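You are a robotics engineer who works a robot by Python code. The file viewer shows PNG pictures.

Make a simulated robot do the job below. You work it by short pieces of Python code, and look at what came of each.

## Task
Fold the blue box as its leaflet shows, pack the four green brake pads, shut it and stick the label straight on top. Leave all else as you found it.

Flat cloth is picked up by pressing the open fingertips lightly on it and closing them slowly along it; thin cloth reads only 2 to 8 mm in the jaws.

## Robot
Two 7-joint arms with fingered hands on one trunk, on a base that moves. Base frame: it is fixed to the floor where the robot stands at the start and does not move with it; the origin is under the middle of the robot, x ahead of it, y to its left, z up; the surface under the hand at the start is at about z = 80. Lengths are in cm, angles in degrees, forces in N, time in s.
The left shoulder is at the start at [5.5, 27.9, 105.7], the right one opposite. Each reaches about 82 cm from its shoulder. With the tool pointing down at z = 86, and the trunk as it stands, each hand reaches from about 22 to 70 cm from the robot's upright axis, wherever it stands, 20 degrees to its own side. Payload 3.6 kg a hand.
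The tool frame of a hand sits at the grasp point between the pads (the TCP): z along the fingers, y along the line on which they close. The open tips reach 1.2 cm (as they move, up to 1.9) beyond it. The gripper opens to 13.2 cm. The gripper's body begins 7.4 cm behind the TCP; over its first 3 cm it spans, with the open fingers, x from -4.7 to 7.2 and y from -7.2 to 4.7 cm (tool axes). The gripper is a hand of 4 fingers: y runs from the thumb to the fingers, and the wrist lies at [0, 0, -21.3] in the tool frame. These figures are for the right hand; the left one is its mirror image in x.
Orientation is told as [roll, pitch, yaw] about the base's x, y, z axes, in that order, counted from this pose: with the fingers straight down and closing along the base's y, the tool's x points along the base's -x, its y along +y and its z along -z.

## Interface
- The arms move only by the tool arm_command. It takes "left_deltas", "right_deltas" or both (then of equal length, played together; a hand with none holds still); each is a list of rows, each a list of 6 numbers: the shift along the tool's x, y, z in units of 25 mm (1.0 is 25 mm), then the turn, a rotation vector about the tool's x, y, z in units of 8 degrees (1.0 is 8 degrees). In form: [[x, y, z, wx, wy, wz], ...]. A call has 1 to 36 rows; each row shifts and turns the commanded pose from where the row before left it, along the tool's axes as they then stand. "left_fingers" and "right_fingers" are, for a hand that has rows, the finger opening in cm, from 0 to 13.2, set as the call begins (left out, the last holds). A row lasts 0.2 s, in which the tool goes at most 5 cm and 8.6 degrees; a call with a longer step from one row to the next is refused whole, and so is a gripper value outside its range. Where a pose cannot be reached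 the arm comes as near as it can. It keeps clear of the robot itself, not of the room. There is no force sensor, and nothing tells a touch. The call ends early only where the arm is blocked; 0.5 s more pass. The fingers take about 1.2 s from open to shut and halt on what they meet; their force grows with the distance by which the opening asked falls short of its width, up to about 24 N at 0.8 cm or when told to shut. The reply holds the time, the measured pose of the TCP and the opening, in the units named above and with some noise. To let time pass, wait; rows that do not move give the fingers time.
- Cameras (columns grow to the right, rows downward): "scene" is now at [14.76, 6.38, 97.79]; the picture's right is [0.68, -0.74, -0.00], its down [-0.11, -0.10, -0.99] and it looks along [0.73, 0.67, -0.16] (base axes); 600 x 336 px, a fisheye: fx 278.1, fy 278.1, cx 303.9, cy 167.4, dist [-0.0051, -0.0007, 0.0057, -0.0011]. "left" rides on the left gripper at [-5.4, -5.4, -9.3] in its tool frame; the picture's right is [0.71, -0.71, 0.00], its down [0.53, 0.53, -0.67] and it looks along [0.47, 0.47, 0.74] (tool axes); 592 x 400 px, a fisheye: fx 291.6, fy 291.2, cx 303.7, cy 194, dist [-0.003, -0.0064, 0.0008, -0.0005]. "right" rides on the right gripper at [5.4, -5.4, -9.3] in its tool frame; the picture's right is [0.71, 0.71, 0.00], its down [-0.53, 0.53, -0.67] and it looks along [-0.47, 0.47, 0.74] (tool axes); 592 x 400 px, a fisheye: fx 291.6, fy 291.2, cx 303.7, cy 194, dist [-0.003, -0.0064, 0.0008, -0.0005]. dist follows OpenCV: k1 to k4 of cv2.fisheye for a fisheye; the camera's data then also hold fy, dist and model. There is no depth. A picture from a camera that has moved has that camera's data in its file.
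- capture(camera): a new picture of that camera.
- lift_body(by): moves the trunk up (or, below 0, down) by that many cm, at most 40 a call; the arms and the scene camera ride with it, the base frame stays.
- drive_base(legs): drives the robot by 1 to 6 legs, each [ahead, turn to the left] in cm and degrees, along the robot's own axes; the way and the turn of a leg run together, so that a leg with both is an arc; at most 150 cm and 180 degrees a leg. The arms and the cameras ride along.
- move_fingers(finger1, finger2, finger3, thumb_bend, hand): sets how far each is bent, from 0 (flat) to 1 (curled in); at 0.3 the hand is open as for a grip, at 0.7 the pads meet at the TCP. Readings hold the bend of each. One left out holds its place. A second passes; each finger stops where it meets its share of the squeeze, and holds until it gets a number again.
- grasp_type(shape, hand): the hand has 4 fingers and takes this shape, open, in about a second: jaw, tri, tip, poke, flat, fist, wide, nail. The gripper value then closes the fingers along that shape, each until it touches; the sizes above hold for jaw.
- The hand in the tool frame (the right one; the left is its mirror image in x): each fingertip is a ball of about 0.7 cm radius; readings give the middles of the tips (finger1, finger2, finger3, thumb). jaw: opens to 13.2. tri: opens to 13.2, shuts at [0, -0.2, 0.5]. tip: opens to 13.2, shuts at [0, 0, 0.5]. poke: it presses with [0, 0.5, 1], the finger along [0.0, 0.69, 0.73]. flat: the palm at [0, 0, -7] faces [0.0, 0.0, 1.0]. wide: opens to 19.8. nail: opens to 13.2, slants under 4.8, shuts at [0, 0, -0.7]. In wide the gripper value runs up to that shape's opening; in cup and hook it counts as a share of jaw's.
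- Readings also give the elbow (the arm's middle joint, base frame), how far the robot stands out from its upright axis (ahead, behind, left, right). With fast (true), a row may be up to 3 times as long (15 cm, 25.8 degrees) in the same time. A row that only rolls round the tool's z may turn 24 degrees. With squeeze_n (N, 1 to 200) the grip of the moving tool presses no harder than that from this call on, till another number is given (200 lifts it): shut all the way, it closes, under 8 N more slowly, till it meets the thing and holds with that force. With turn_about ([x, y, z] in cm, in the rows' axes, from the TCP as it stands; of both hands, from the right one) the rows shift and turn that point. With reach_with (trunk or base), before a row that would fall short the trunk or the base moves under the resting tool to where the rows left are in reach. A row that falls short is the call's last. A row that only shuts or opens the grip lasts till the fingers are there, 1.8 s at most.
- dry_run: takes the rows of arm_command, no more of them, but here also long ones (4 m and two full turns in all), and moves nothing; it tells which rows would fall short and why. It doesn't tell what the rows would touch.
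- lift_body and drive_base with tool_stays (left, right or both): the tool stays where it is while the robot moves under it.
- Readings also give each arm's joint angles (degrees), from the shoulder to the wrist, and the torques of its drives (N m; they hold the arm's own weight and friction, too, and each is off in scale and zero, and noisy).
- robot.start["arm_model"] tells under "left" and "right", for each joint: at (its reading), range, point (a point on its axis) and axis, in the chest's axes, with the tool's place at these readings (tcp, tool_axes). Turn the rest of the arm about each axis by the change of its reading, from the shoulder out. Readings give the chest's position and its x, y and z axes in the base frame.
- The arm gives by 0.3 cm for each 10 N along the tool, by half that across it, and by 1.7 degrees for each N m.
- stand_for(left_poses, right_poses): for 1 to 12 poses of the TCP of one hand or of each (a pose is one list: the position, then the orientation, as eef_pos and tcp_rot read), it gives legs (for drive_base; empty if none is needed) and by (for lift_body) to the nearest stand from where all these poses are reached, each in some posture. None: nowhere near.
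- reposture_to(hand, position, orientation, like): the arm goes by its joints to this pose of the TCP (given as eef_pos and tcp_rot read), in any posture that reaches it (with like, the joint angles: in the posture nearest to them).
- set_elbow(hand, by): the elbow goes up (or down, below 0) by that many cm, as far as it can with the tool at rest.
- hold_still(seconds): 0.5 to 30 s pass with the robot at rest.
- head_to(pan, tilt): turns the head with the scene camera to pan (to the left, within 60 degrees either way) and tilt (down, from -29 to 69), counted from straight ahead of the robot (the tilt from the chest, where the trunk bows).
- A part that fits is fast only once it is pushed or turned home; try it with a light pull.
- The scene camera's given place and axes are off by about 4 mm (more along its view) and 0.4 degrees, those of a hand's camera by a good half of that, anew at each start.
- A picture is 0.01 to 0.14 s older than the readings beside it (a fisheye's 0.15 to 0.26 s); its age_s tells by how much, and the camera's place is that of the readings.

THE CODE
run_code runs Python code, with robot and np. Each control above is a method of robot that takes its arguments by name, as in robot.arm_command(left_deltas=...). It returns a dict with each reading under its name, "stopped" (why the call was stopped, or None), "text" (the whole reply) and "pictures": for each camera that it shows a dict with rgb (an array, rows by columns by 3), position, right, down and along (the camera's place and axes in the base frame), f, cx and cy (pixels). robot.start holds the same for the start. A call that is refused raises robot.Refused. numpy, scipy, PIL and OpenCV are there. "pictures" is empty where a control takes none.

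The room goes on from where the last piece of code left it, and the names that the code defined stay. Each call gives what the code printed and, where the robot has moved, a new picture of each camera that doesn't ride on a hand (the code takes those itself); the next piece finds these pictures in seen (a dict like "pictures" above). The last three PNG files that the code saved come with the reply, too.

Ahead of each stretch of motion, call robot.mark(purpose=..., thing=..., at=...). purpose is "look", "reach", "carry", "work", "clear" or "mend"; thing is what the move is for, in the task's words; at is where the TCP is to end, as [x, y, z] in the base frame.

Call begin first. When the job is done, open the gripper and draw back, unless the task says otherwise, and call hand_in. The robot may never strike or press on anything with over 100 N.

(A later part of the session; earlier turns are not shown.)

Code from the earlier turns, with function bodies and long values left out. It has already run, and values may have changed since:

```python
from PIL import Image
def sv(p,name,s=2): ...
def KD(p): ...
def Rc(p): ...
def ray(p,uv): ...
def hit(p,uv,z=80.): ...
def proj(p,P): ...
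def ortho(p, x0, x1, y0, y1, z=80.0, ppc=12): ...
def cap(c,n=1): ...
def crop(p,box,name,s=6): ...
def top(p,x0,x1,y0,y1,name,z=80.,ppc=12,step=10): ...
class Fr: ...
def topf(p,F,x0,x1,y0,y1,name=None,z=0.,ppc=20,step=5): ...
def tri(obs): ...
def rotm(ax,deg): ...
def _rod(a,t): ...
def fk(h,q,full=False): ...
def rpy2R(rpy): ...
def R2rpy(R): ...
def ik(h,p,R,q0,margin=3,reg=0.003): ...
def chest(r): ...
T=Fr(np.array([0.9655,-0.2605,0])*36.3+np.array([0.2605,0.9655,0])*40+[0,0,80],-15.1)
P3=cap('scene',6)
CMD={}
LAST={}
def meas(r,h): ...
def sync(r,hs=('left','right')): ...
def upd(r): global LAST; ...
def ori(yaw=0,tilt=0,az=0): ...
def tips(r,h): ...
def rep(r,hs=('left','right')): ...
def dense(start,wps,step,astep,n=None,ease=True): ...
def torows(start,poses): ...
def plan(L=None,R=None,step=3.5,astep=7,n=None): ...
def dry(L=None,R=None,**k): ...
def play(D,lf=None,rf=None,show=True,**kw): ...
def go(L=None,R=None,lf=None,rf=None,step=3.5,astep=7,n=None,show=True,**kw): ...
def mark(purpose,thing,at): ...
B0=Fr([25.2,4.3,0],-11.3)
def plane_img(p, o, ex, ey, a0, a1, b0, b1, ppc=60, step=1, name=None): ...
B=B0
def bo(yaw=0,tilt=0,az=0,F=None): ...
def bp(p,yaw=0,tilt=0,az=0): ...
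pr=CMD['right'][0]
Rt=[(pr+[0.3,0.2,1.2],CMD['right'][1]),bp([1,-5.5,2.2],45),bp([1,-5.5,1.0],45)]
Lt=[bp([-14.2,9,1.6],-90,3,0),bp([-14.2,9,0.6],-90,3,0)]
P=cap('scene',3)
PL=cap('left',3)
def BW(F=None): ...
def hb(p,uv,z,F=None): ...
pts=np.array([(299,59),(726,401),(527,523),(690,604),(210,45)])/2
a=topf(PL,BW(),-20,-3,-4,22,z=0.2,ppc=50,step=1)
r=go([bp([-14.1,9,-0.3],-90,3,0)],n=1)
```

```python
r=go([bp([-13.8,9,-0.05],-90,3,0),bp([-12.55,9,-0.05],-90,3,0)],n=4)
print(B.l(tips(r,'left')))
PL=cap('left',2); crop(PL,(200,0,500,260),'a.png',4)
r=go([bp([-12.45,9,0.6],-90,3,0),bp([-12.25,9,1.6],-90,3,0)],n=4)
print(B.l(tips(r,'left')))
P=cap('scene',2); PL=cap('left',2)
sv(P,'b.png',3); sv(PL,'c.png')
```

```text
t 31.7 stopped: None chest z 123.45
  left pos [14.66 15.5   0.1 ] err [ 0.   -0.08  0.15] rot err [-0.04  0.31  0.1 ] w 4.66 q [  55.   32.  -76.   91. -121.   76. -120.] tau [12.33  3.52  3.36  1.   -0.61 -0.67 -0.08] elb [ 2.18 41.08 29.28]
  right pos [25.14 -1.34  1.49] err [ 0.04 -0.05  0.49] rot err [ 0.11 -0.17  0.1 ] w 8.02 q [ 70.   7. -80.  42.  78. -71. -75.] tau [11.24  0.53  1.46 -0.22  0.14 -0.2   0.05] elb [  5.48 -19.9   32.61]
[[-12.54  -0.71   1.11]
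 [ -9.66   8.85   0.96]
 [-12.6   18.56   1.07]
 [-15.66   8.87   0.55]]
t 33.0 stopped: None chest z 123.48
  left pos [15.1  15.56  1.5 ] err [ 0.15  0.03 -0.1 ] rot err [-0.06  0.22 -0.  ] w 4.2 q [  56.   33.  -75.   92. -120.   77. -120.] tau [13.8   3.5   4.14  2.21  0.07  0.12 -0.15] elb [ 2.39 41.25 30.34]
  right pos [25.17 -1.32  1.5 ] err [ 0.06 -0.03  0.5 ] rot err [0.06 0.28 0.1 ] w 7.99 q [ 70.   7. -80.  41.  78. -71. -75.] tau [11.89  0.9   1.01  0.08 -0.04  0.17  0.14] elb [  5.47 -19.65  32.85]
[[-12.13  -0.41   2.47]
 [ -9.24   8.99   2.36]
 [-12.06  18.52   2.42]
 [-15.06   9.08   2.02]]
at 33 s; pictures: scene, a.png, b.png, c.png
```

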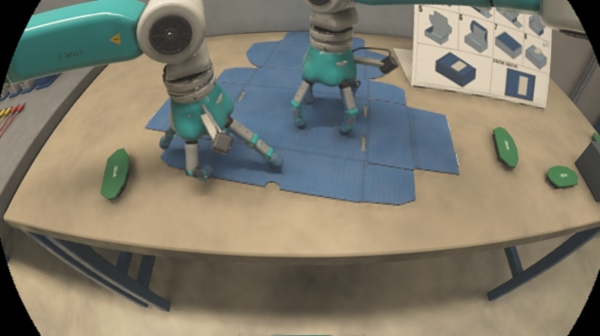

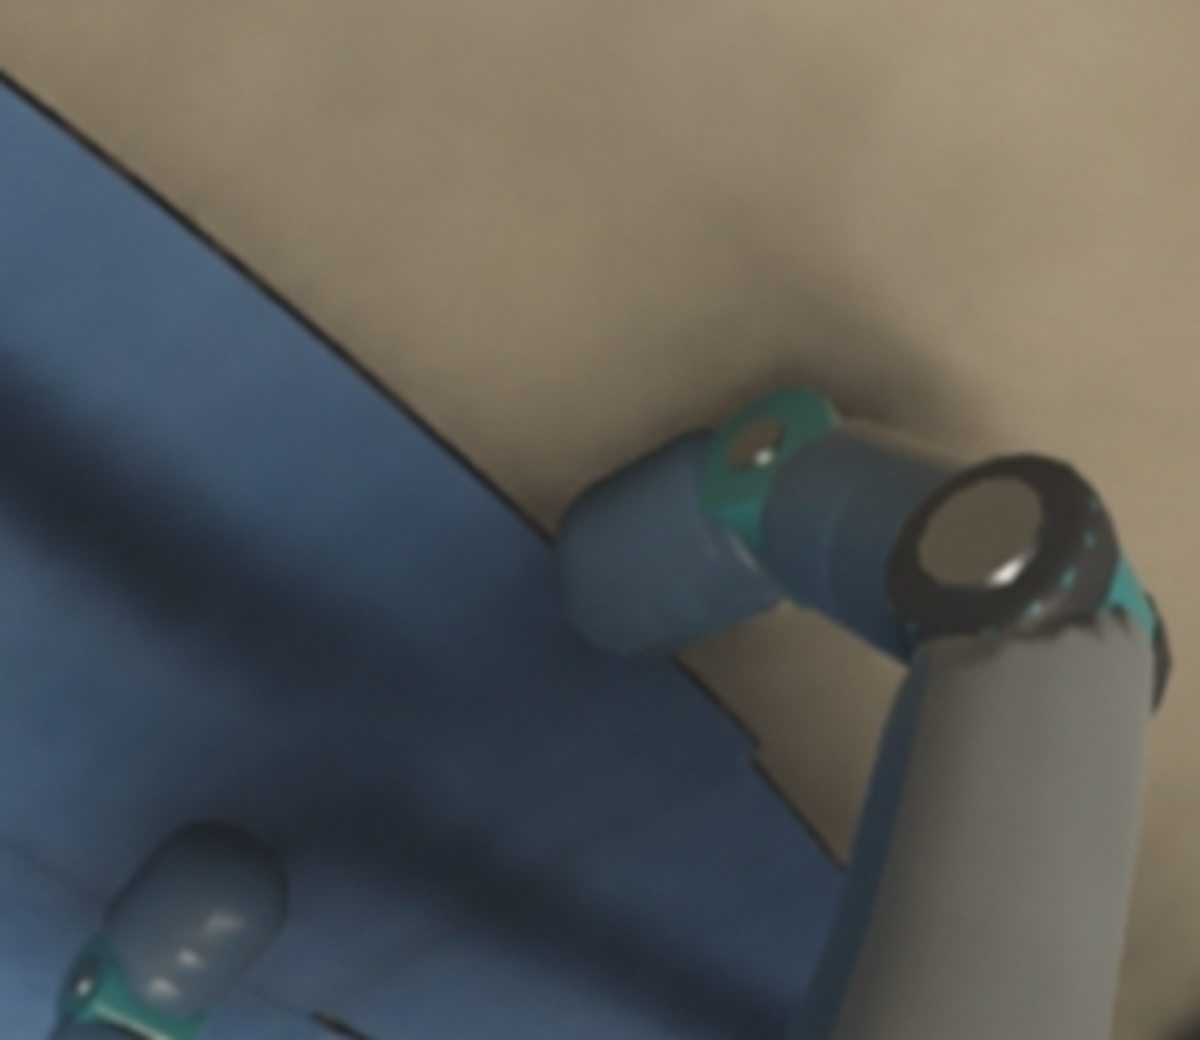

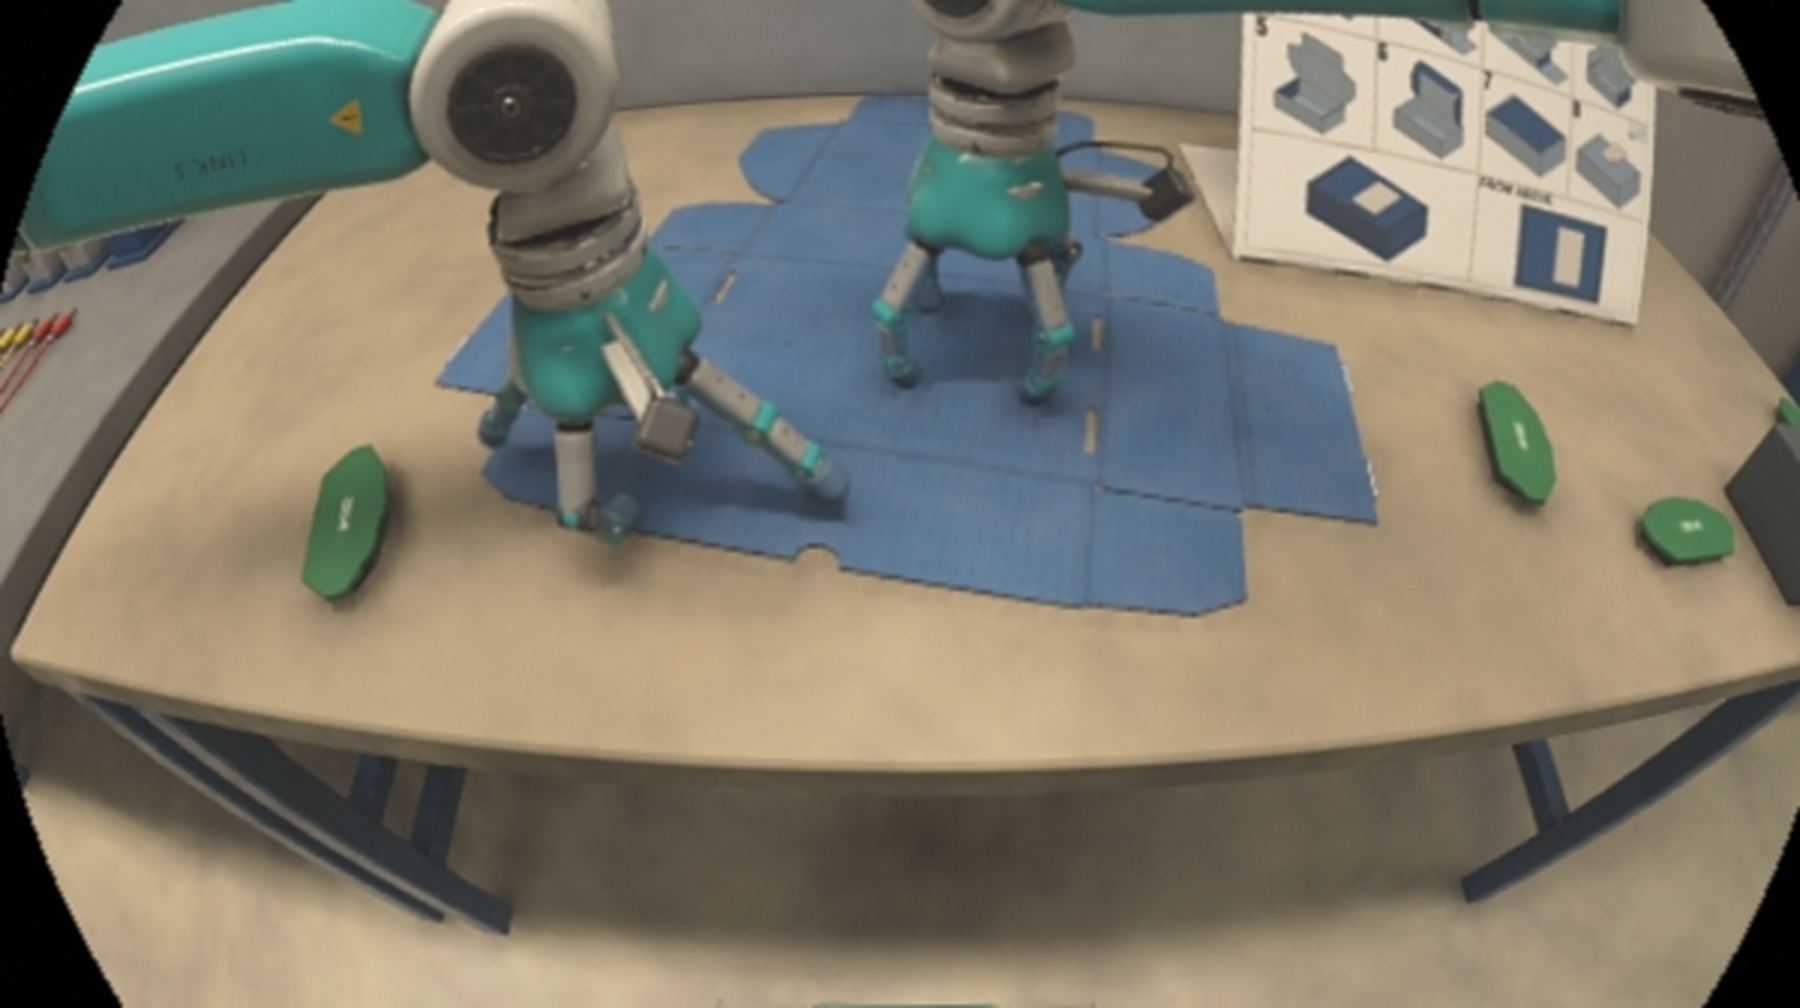

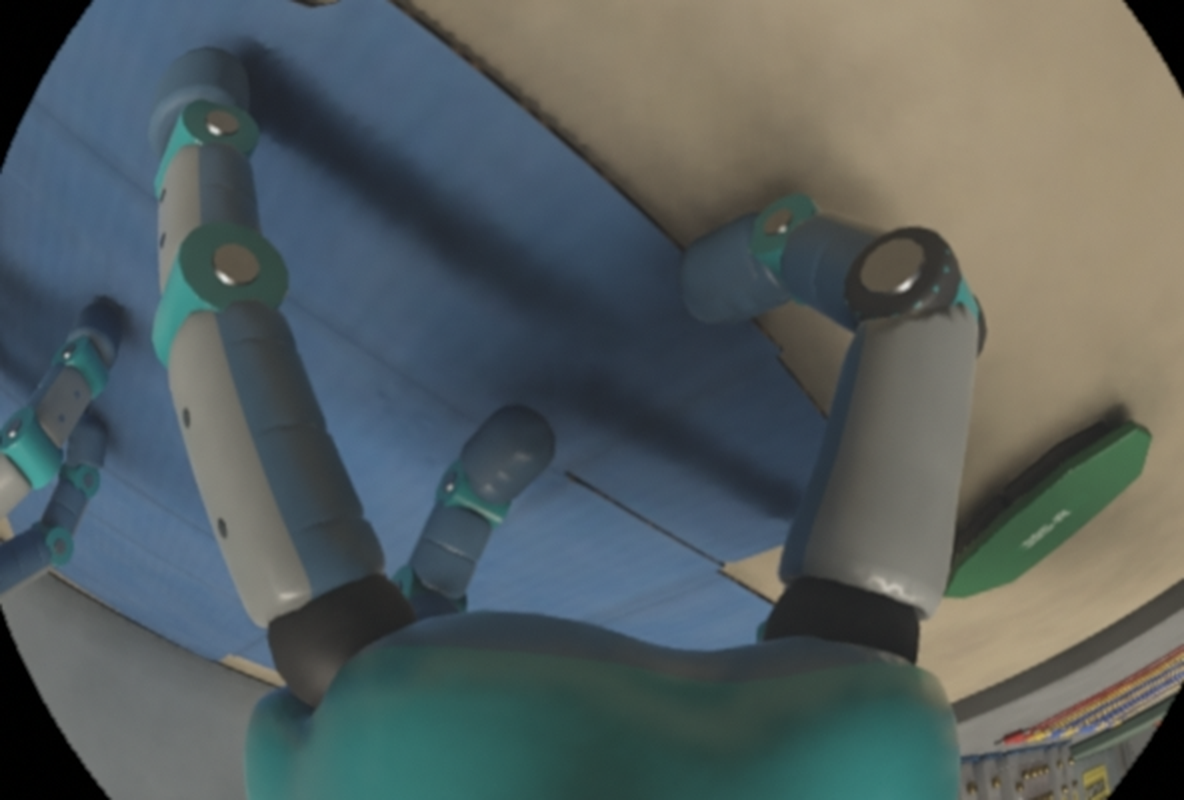

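```python
PL=cap('left',6); P=cap('scene',6); PR=cap('right',6)
print(LAST['left_fingertips'],LAST['left_bend'])
print(BW().l(PL['position']))
a=topf(PL,BW(),-20,-3,-4,22,z=-0.3,ppc=50,step=1); Image.fromarray(a).save('a.png')
crop(P,(150,140,430,220),'b.png',6)
sv(PR,'c.png')
```

```text
[[-9.47, 0.03, -0.95], [-0.07, 2.91, -0.72], [9.46, 0.09, -0.93], [0.02, -2.92, -0.66]] [0.06, 0.61, 0.06, 0.49]
[-17.77   3.66  10.45]
at 33 s; pictures: a.png, b.png, c.png
```

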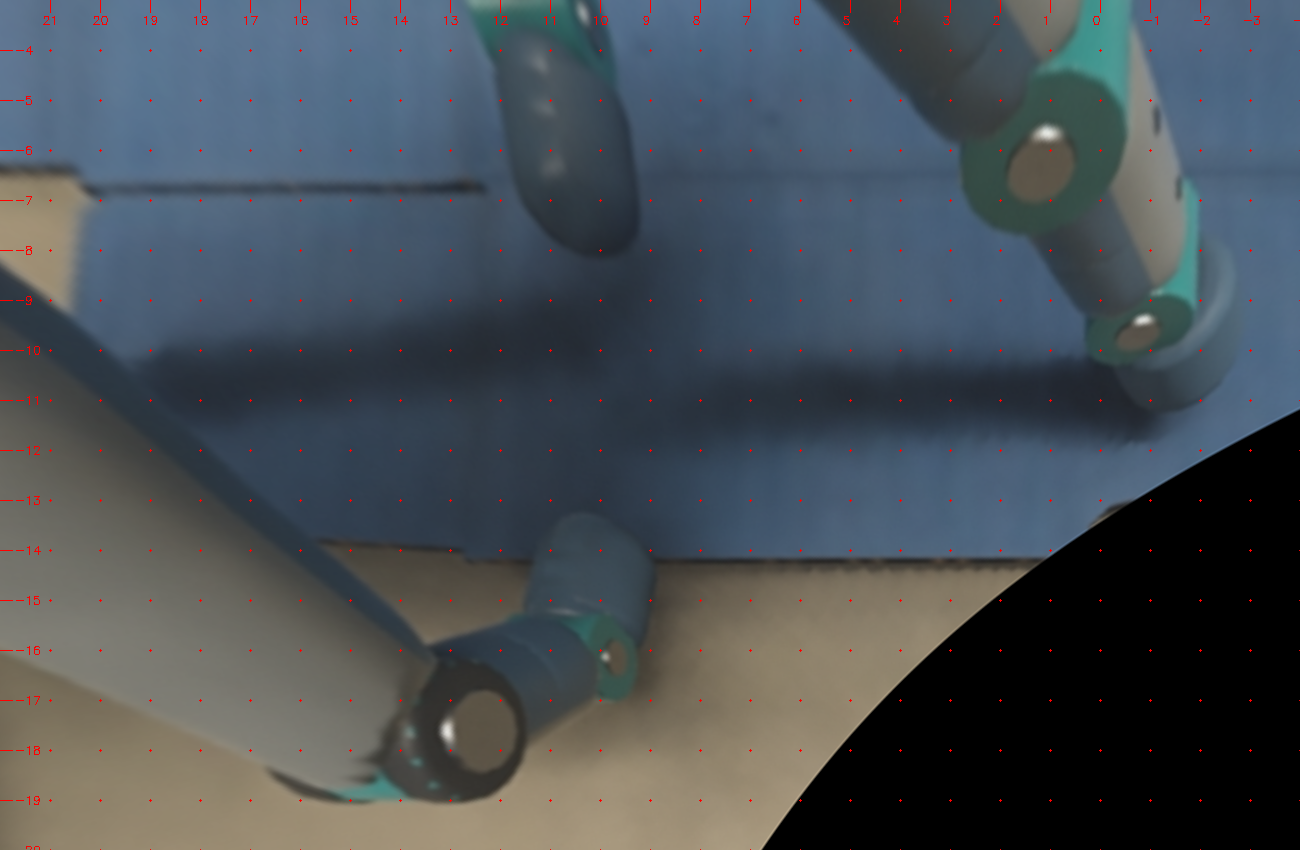

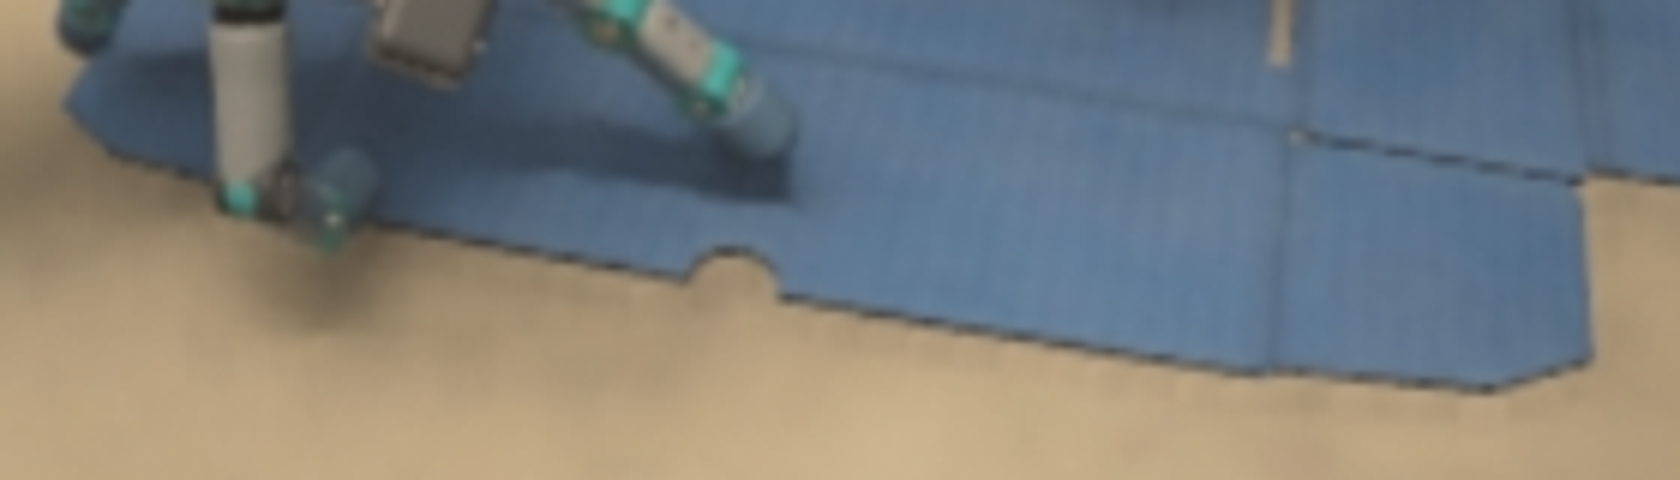

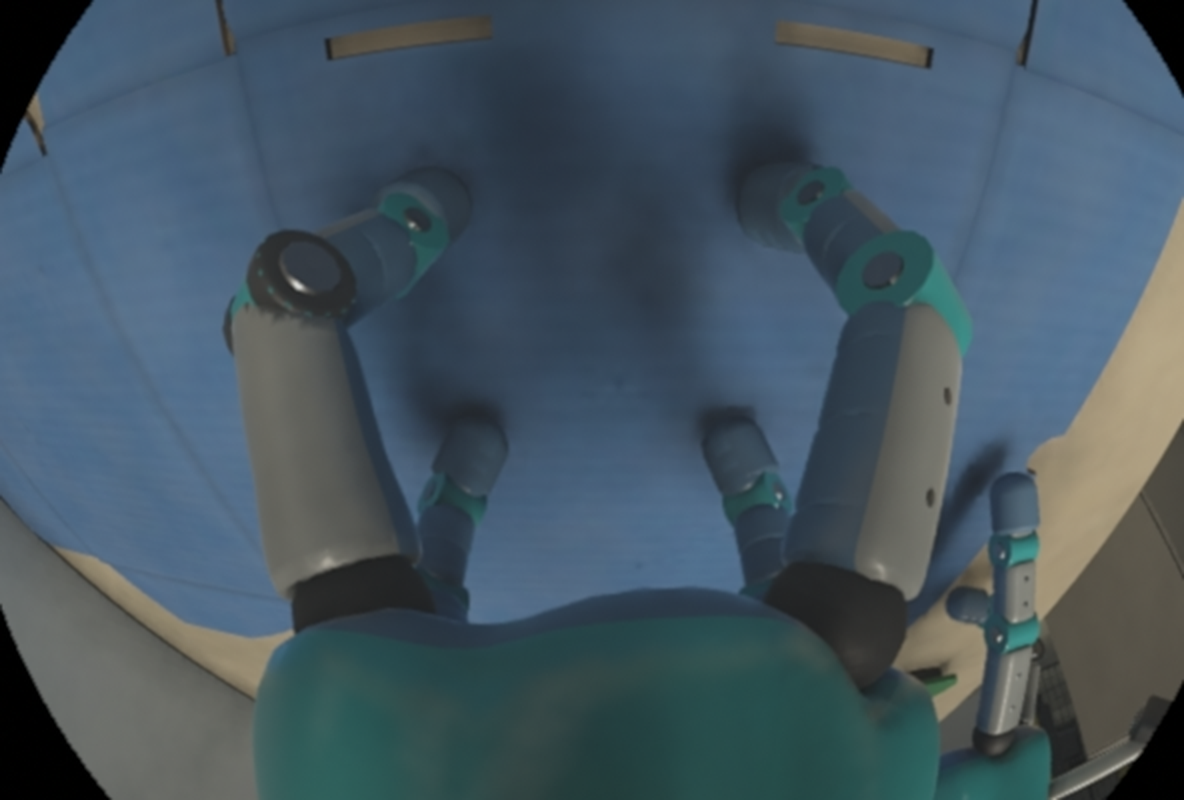

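```python
a=topf(P,BW(),-20,12,-30,30,z=0.15,ppc=25,step=5); b=topf(P3,BW(),-20,12,-30,30,z=0.15,ppc=25,step=5)
Image.fromarray(np.vstack([a,b])).save('a.png')
r=robot.capture(camera='left'); print(r.keys())
print(PL['position'],LAST['left_eef_pos'],LAST['left_tcp_rot'])
def camtool(p,r,h):
    R=rpy2R(r[h+'_tcp_rot']); return R.T@(p['position']-np.array(r[h+'_eef_pos'])),R.T@Rc(p)
print(camtool(PL,LAST,'left'))
crop(PL,(180,0,460,300),'b.png',5)
```

```text
dict_keys(['stopped', 'text', 'taken', 'pictures'])
[56.63 37.93 90.45] [64.1, 40.25, 81.5] [2.8, -0.1, -116.4]
(array([-5.42, -5.22, -9.21]), array([[ 0.71,  0.53,  0.47],
       [-0.71,  0.52,  0.47],
       [ 0.  , -0.67,  0.74]]))
at 33 s; pictures: a.png, b.png
```

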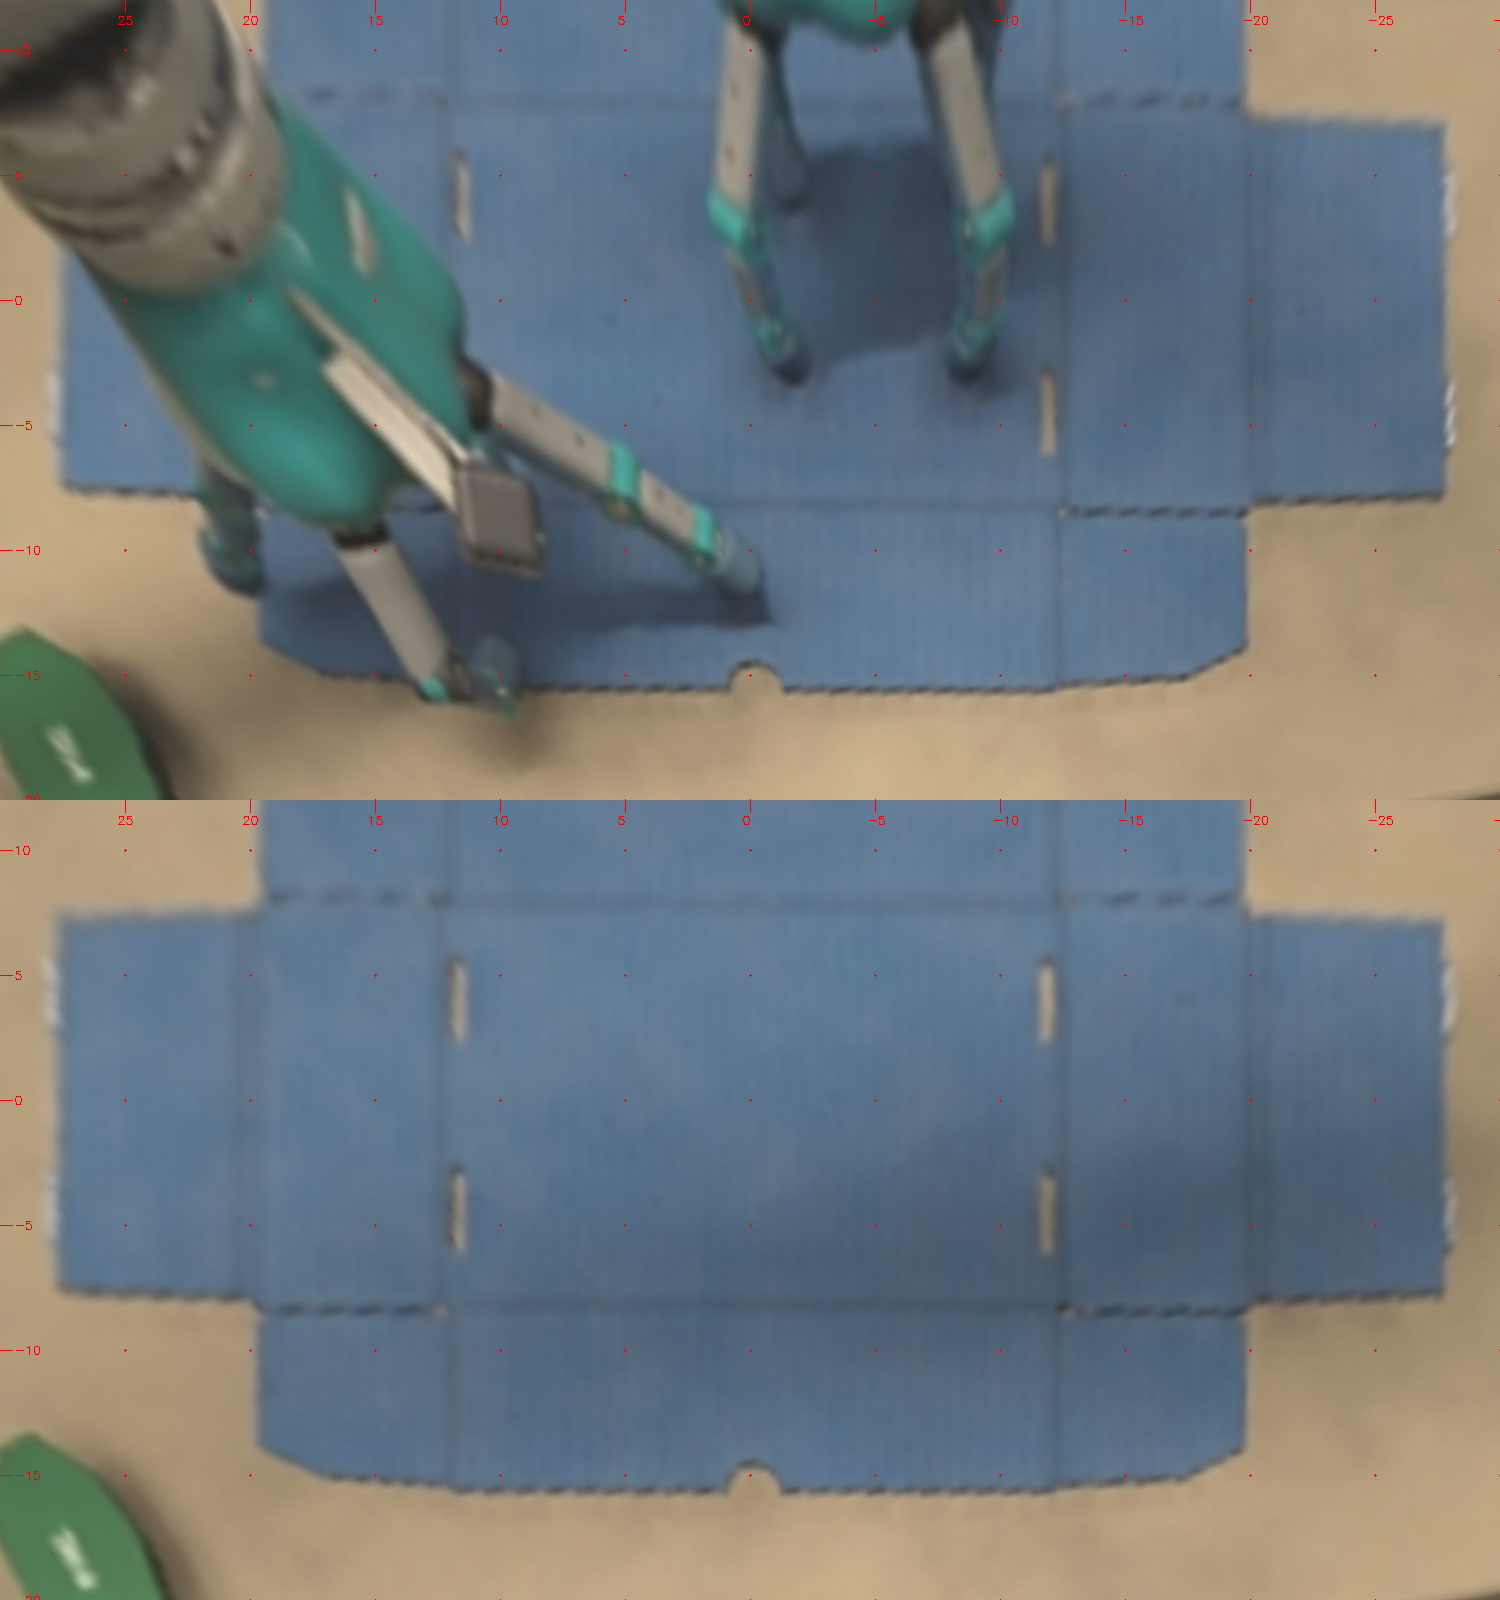

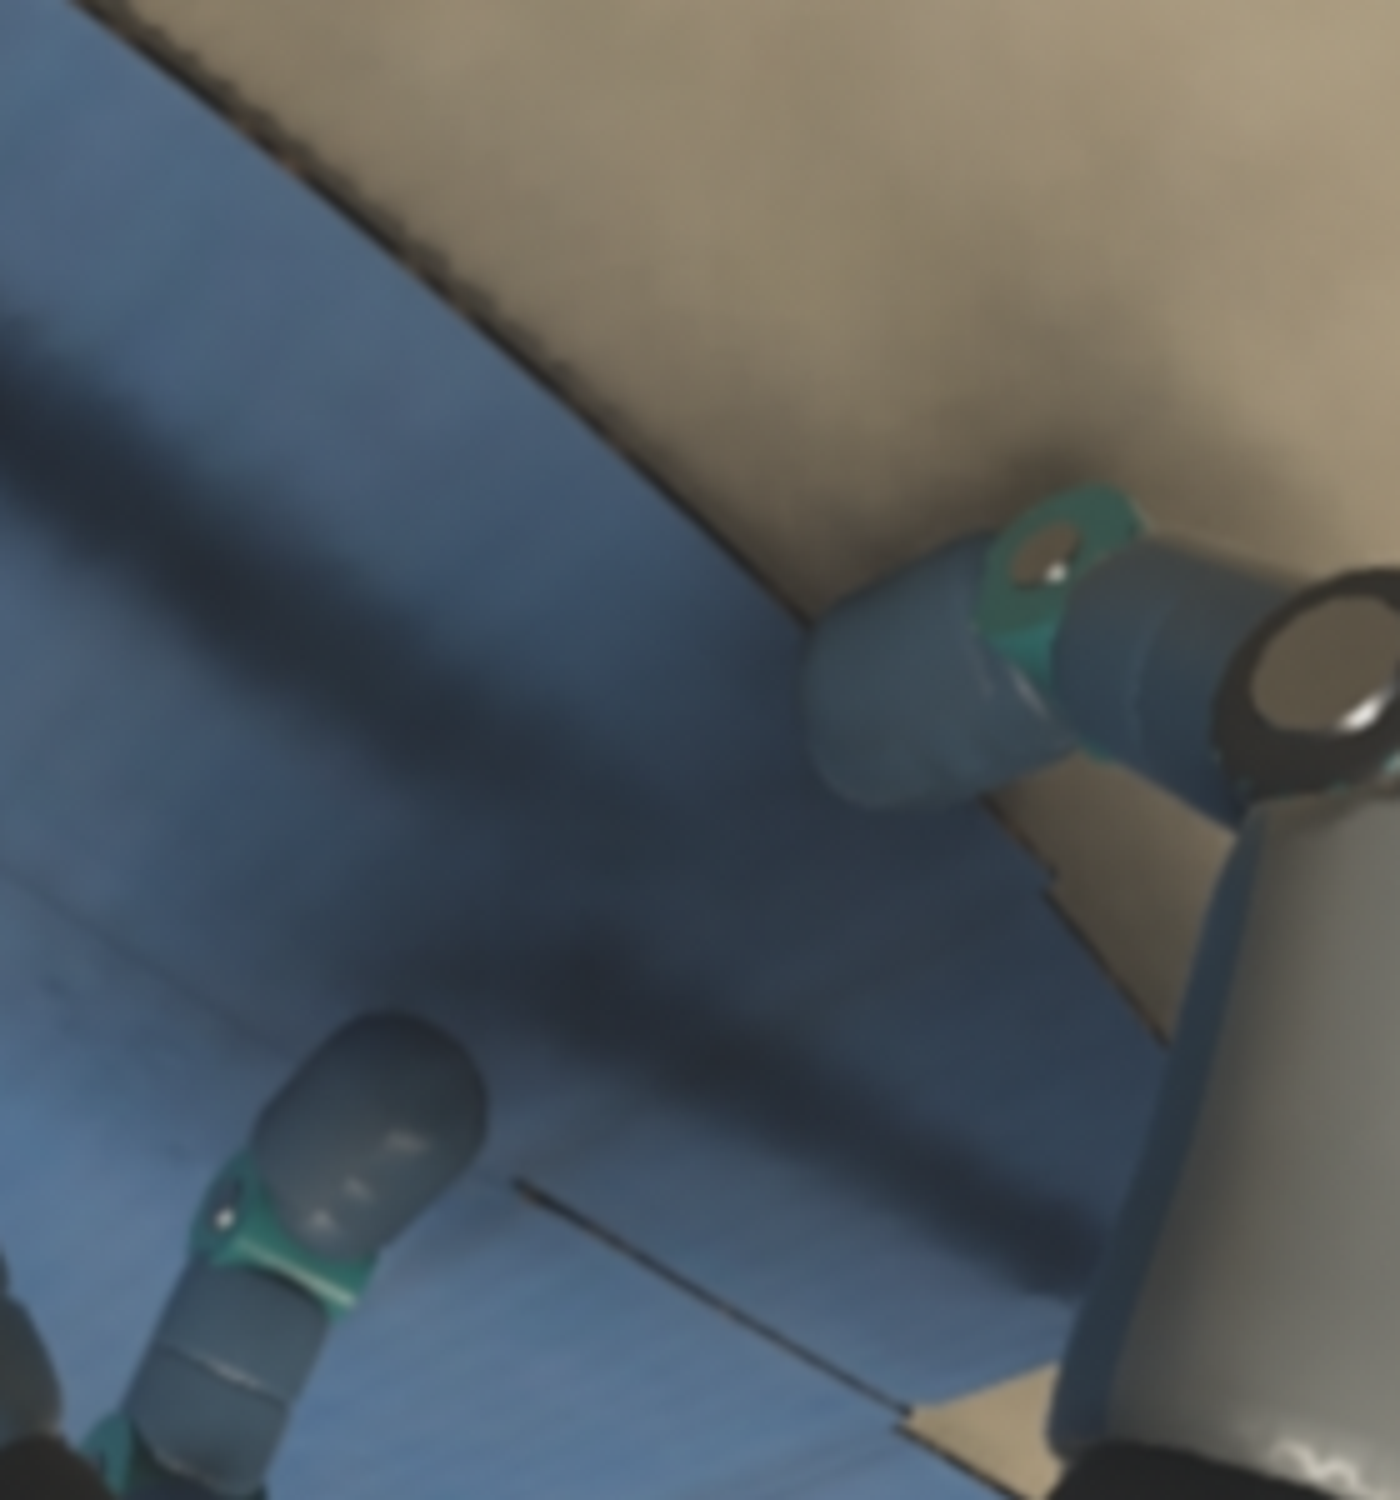

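```python
PLold=PL
r=upd(robot.hold_still(seconds=0.5)); rep(r); print(r['left_fingertips'],r['left_bend'])
PL=cap('left',3); P=cap('scene',3)
a=topf(PL,BW(),-20,-3,-4,22,z=-0.3,ppc=50,step=1); Image.fromarray(a).save('a.png')
crop(P,(150,140,430,220),'b.png',6)
```

```text
t 33.5 stopped: None chest z 123.48
  left pos [15.09 15.56  1.51] err [ 0.14  0.04 -0.09] rot err [-0.08  0.12 -0.  ] w 4.64 q [  56.   33.  -75.   92. -120.   77. -120.] tau [13.37  3.64  4.06  2.51  0.02  0.07 -0.12] elb [ 2.39 41.25 30.34]
  right pos [25.18 -1.32  1.48] err [ 0.07 -0.03  0.48] rot err [0.08 0.06 0.2 ] w 7.98 q [ 70.   7. -80.  42.  78. -71. -75.] tau [11.42  1.29  1.17  0.73  0.01  0.26  0.22] elb [  4.98 -19.94  32.96]
[[-9.55, -0.12, -0.95], [-0.07, 2.91, -0.72], [9.63, 0.01, -0.91], [0.02, -2.92, -0.66]] [0.06, 0.6, 0.06, 0.48]
at 33 s; pictures: scene, a.png, b.png
```

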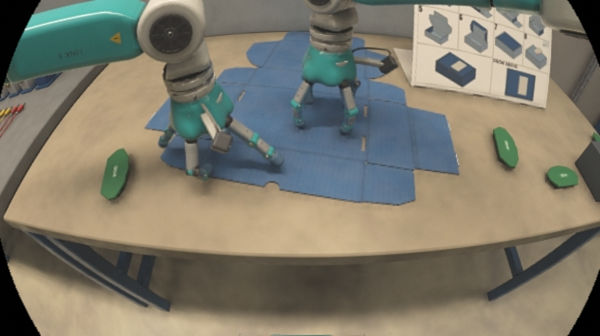

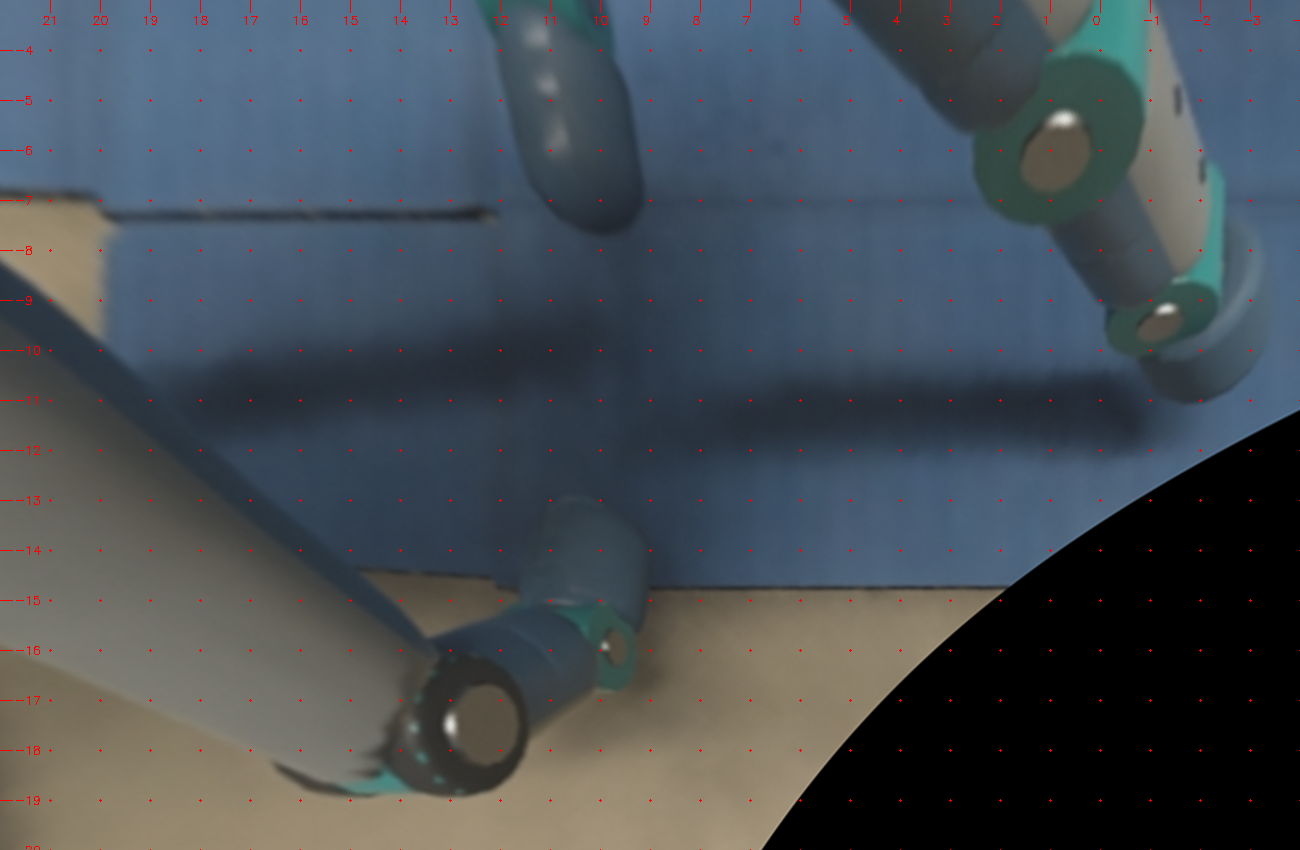

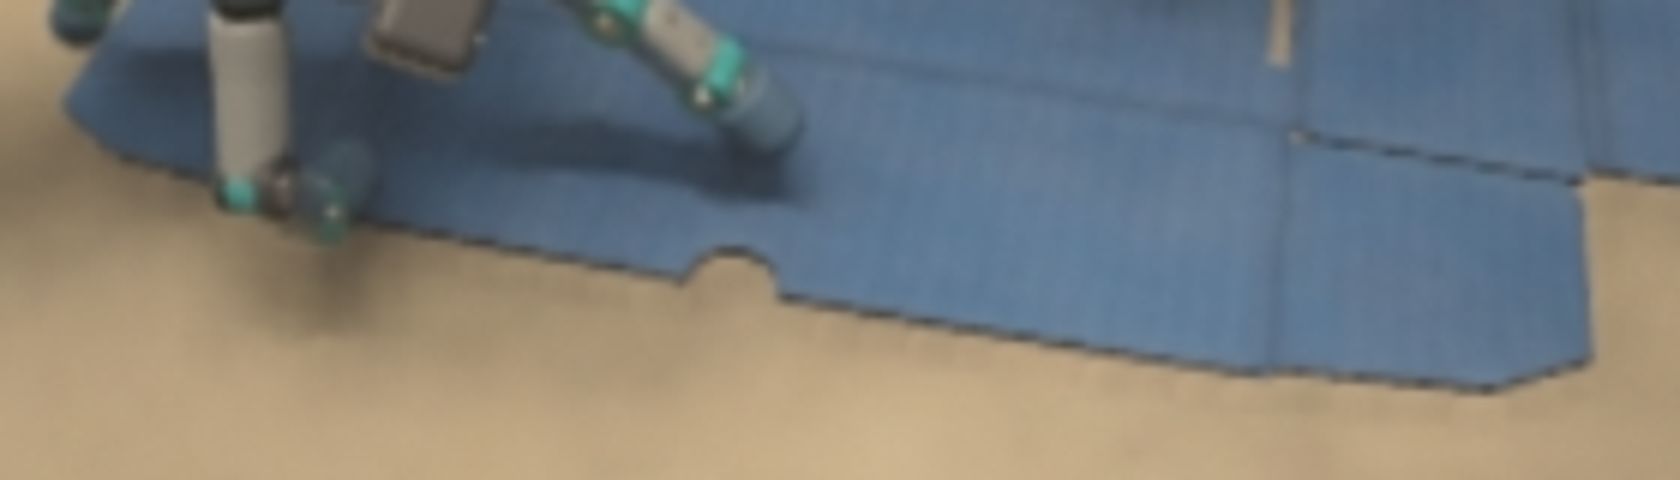

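```python
def at(F,pt,k,R):
    """pose that puts tool point k at F-point pt; R given in F"""
    Rw=F.R@R; return (F.w(pt)-Rw@np.array(k,float),Rw)
def pad(D,n=1):
    return {h:d+[d[-1]]*n for h,d in D.items()}
K=[0,-2.3,-0.05]
def arcpt(th,r,hx=-7.5): return [hx-r*np.cos(np.radians(th)),9,-0.12+r*np.sin(np.radians(th))]
pre=[at(B,[-15.5,9,0.9],K,ori(-90,2,0)),at(B,[-15.8,9,0.2],K,ori(-90,2,0)),at(B,[-15.6,9,-0.17],K,ori(-90,2,0)),at(B,[-15.2,9,-0.17],K,ori(-90,2,0)),at(B,[-14.85,9,-0.15],K,ori(-90,2,0))]
path=[]
for al,h in [(6,0.05),(11,0.25),(17,0.5),(23,0.78),(30,1.1),(37,1.42),(43,1.75),(45,2.3),(45,2.9)]:
    th=np.degrees(np.arcsin((h+0.1)/7.35)); path.append(at(B,arcpt(th,7.33),K,ori(-90,al,0)))
rr=robot.dry_run(left_deltas=torows(CMD['left'],pre+path)); print(rr['text'][:300])
mark('mend','front wall of the blue box',path[-1][0])
r=play(pad({'left':pre+path},2))
print(B.l(tips(r,'left')),r['left_fingertips'])
P=cap('scene',2); PL=cap('left',2); PR=cap('right',2)
sv(P,'a.png',3); sv(PL,'b.png'); sv(PR,'c.png')
```

```text
left hand would fall short: row 12, 13 (row 12: joint 5 at its end (1 is at the shoulder); short by 0.4 cm and 5.0 degrees; another posture of the arm reaches the last pose; with reach_with the robot looks for a place from which the rows are in reach)
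left fingertips at the last pose, as now bent (b
t 36.5 stopped: None chest z 123.64
  left pos [14.69 15.53  2.59] err [ 0.02 -0.05 -1.87] rot err [ 1.49  7.96 -0.01] w 4.29 q [  72.   36. -112.  113. -164.   65.  -66.] tau [12.21  3.82  3.45  1.78 -0.15  0.31 -0.12] elb [ 5.2  41.32 37.16]
  right pos [25.17 -1.3   1.48] err [ 0.07 -0.01  0.48] rot err [0.22 0.03 0.2 ] w 7.99 q [ 70.   6. -80.  41.  78. -71. -75.] tau [11.23  0.95  0.98  0.07 -0.1  -0.2   0.02] elb [  5.16 -19.81  33.11]
[[-13.17  -0.59   3.29]
 [-10.61   8.89   4.91]
 [-13.04  18.61   3.33]
 [-15.23   8.97   1.36]] [[-9.55, -0.12, -0.95], [-0.07, 2.91, -0.72], [9.65, 0.03, -0.93], [0.02, -2.92, -0.66]]
at 36 s; pictures: scene, a.png, b.png, c.png
```

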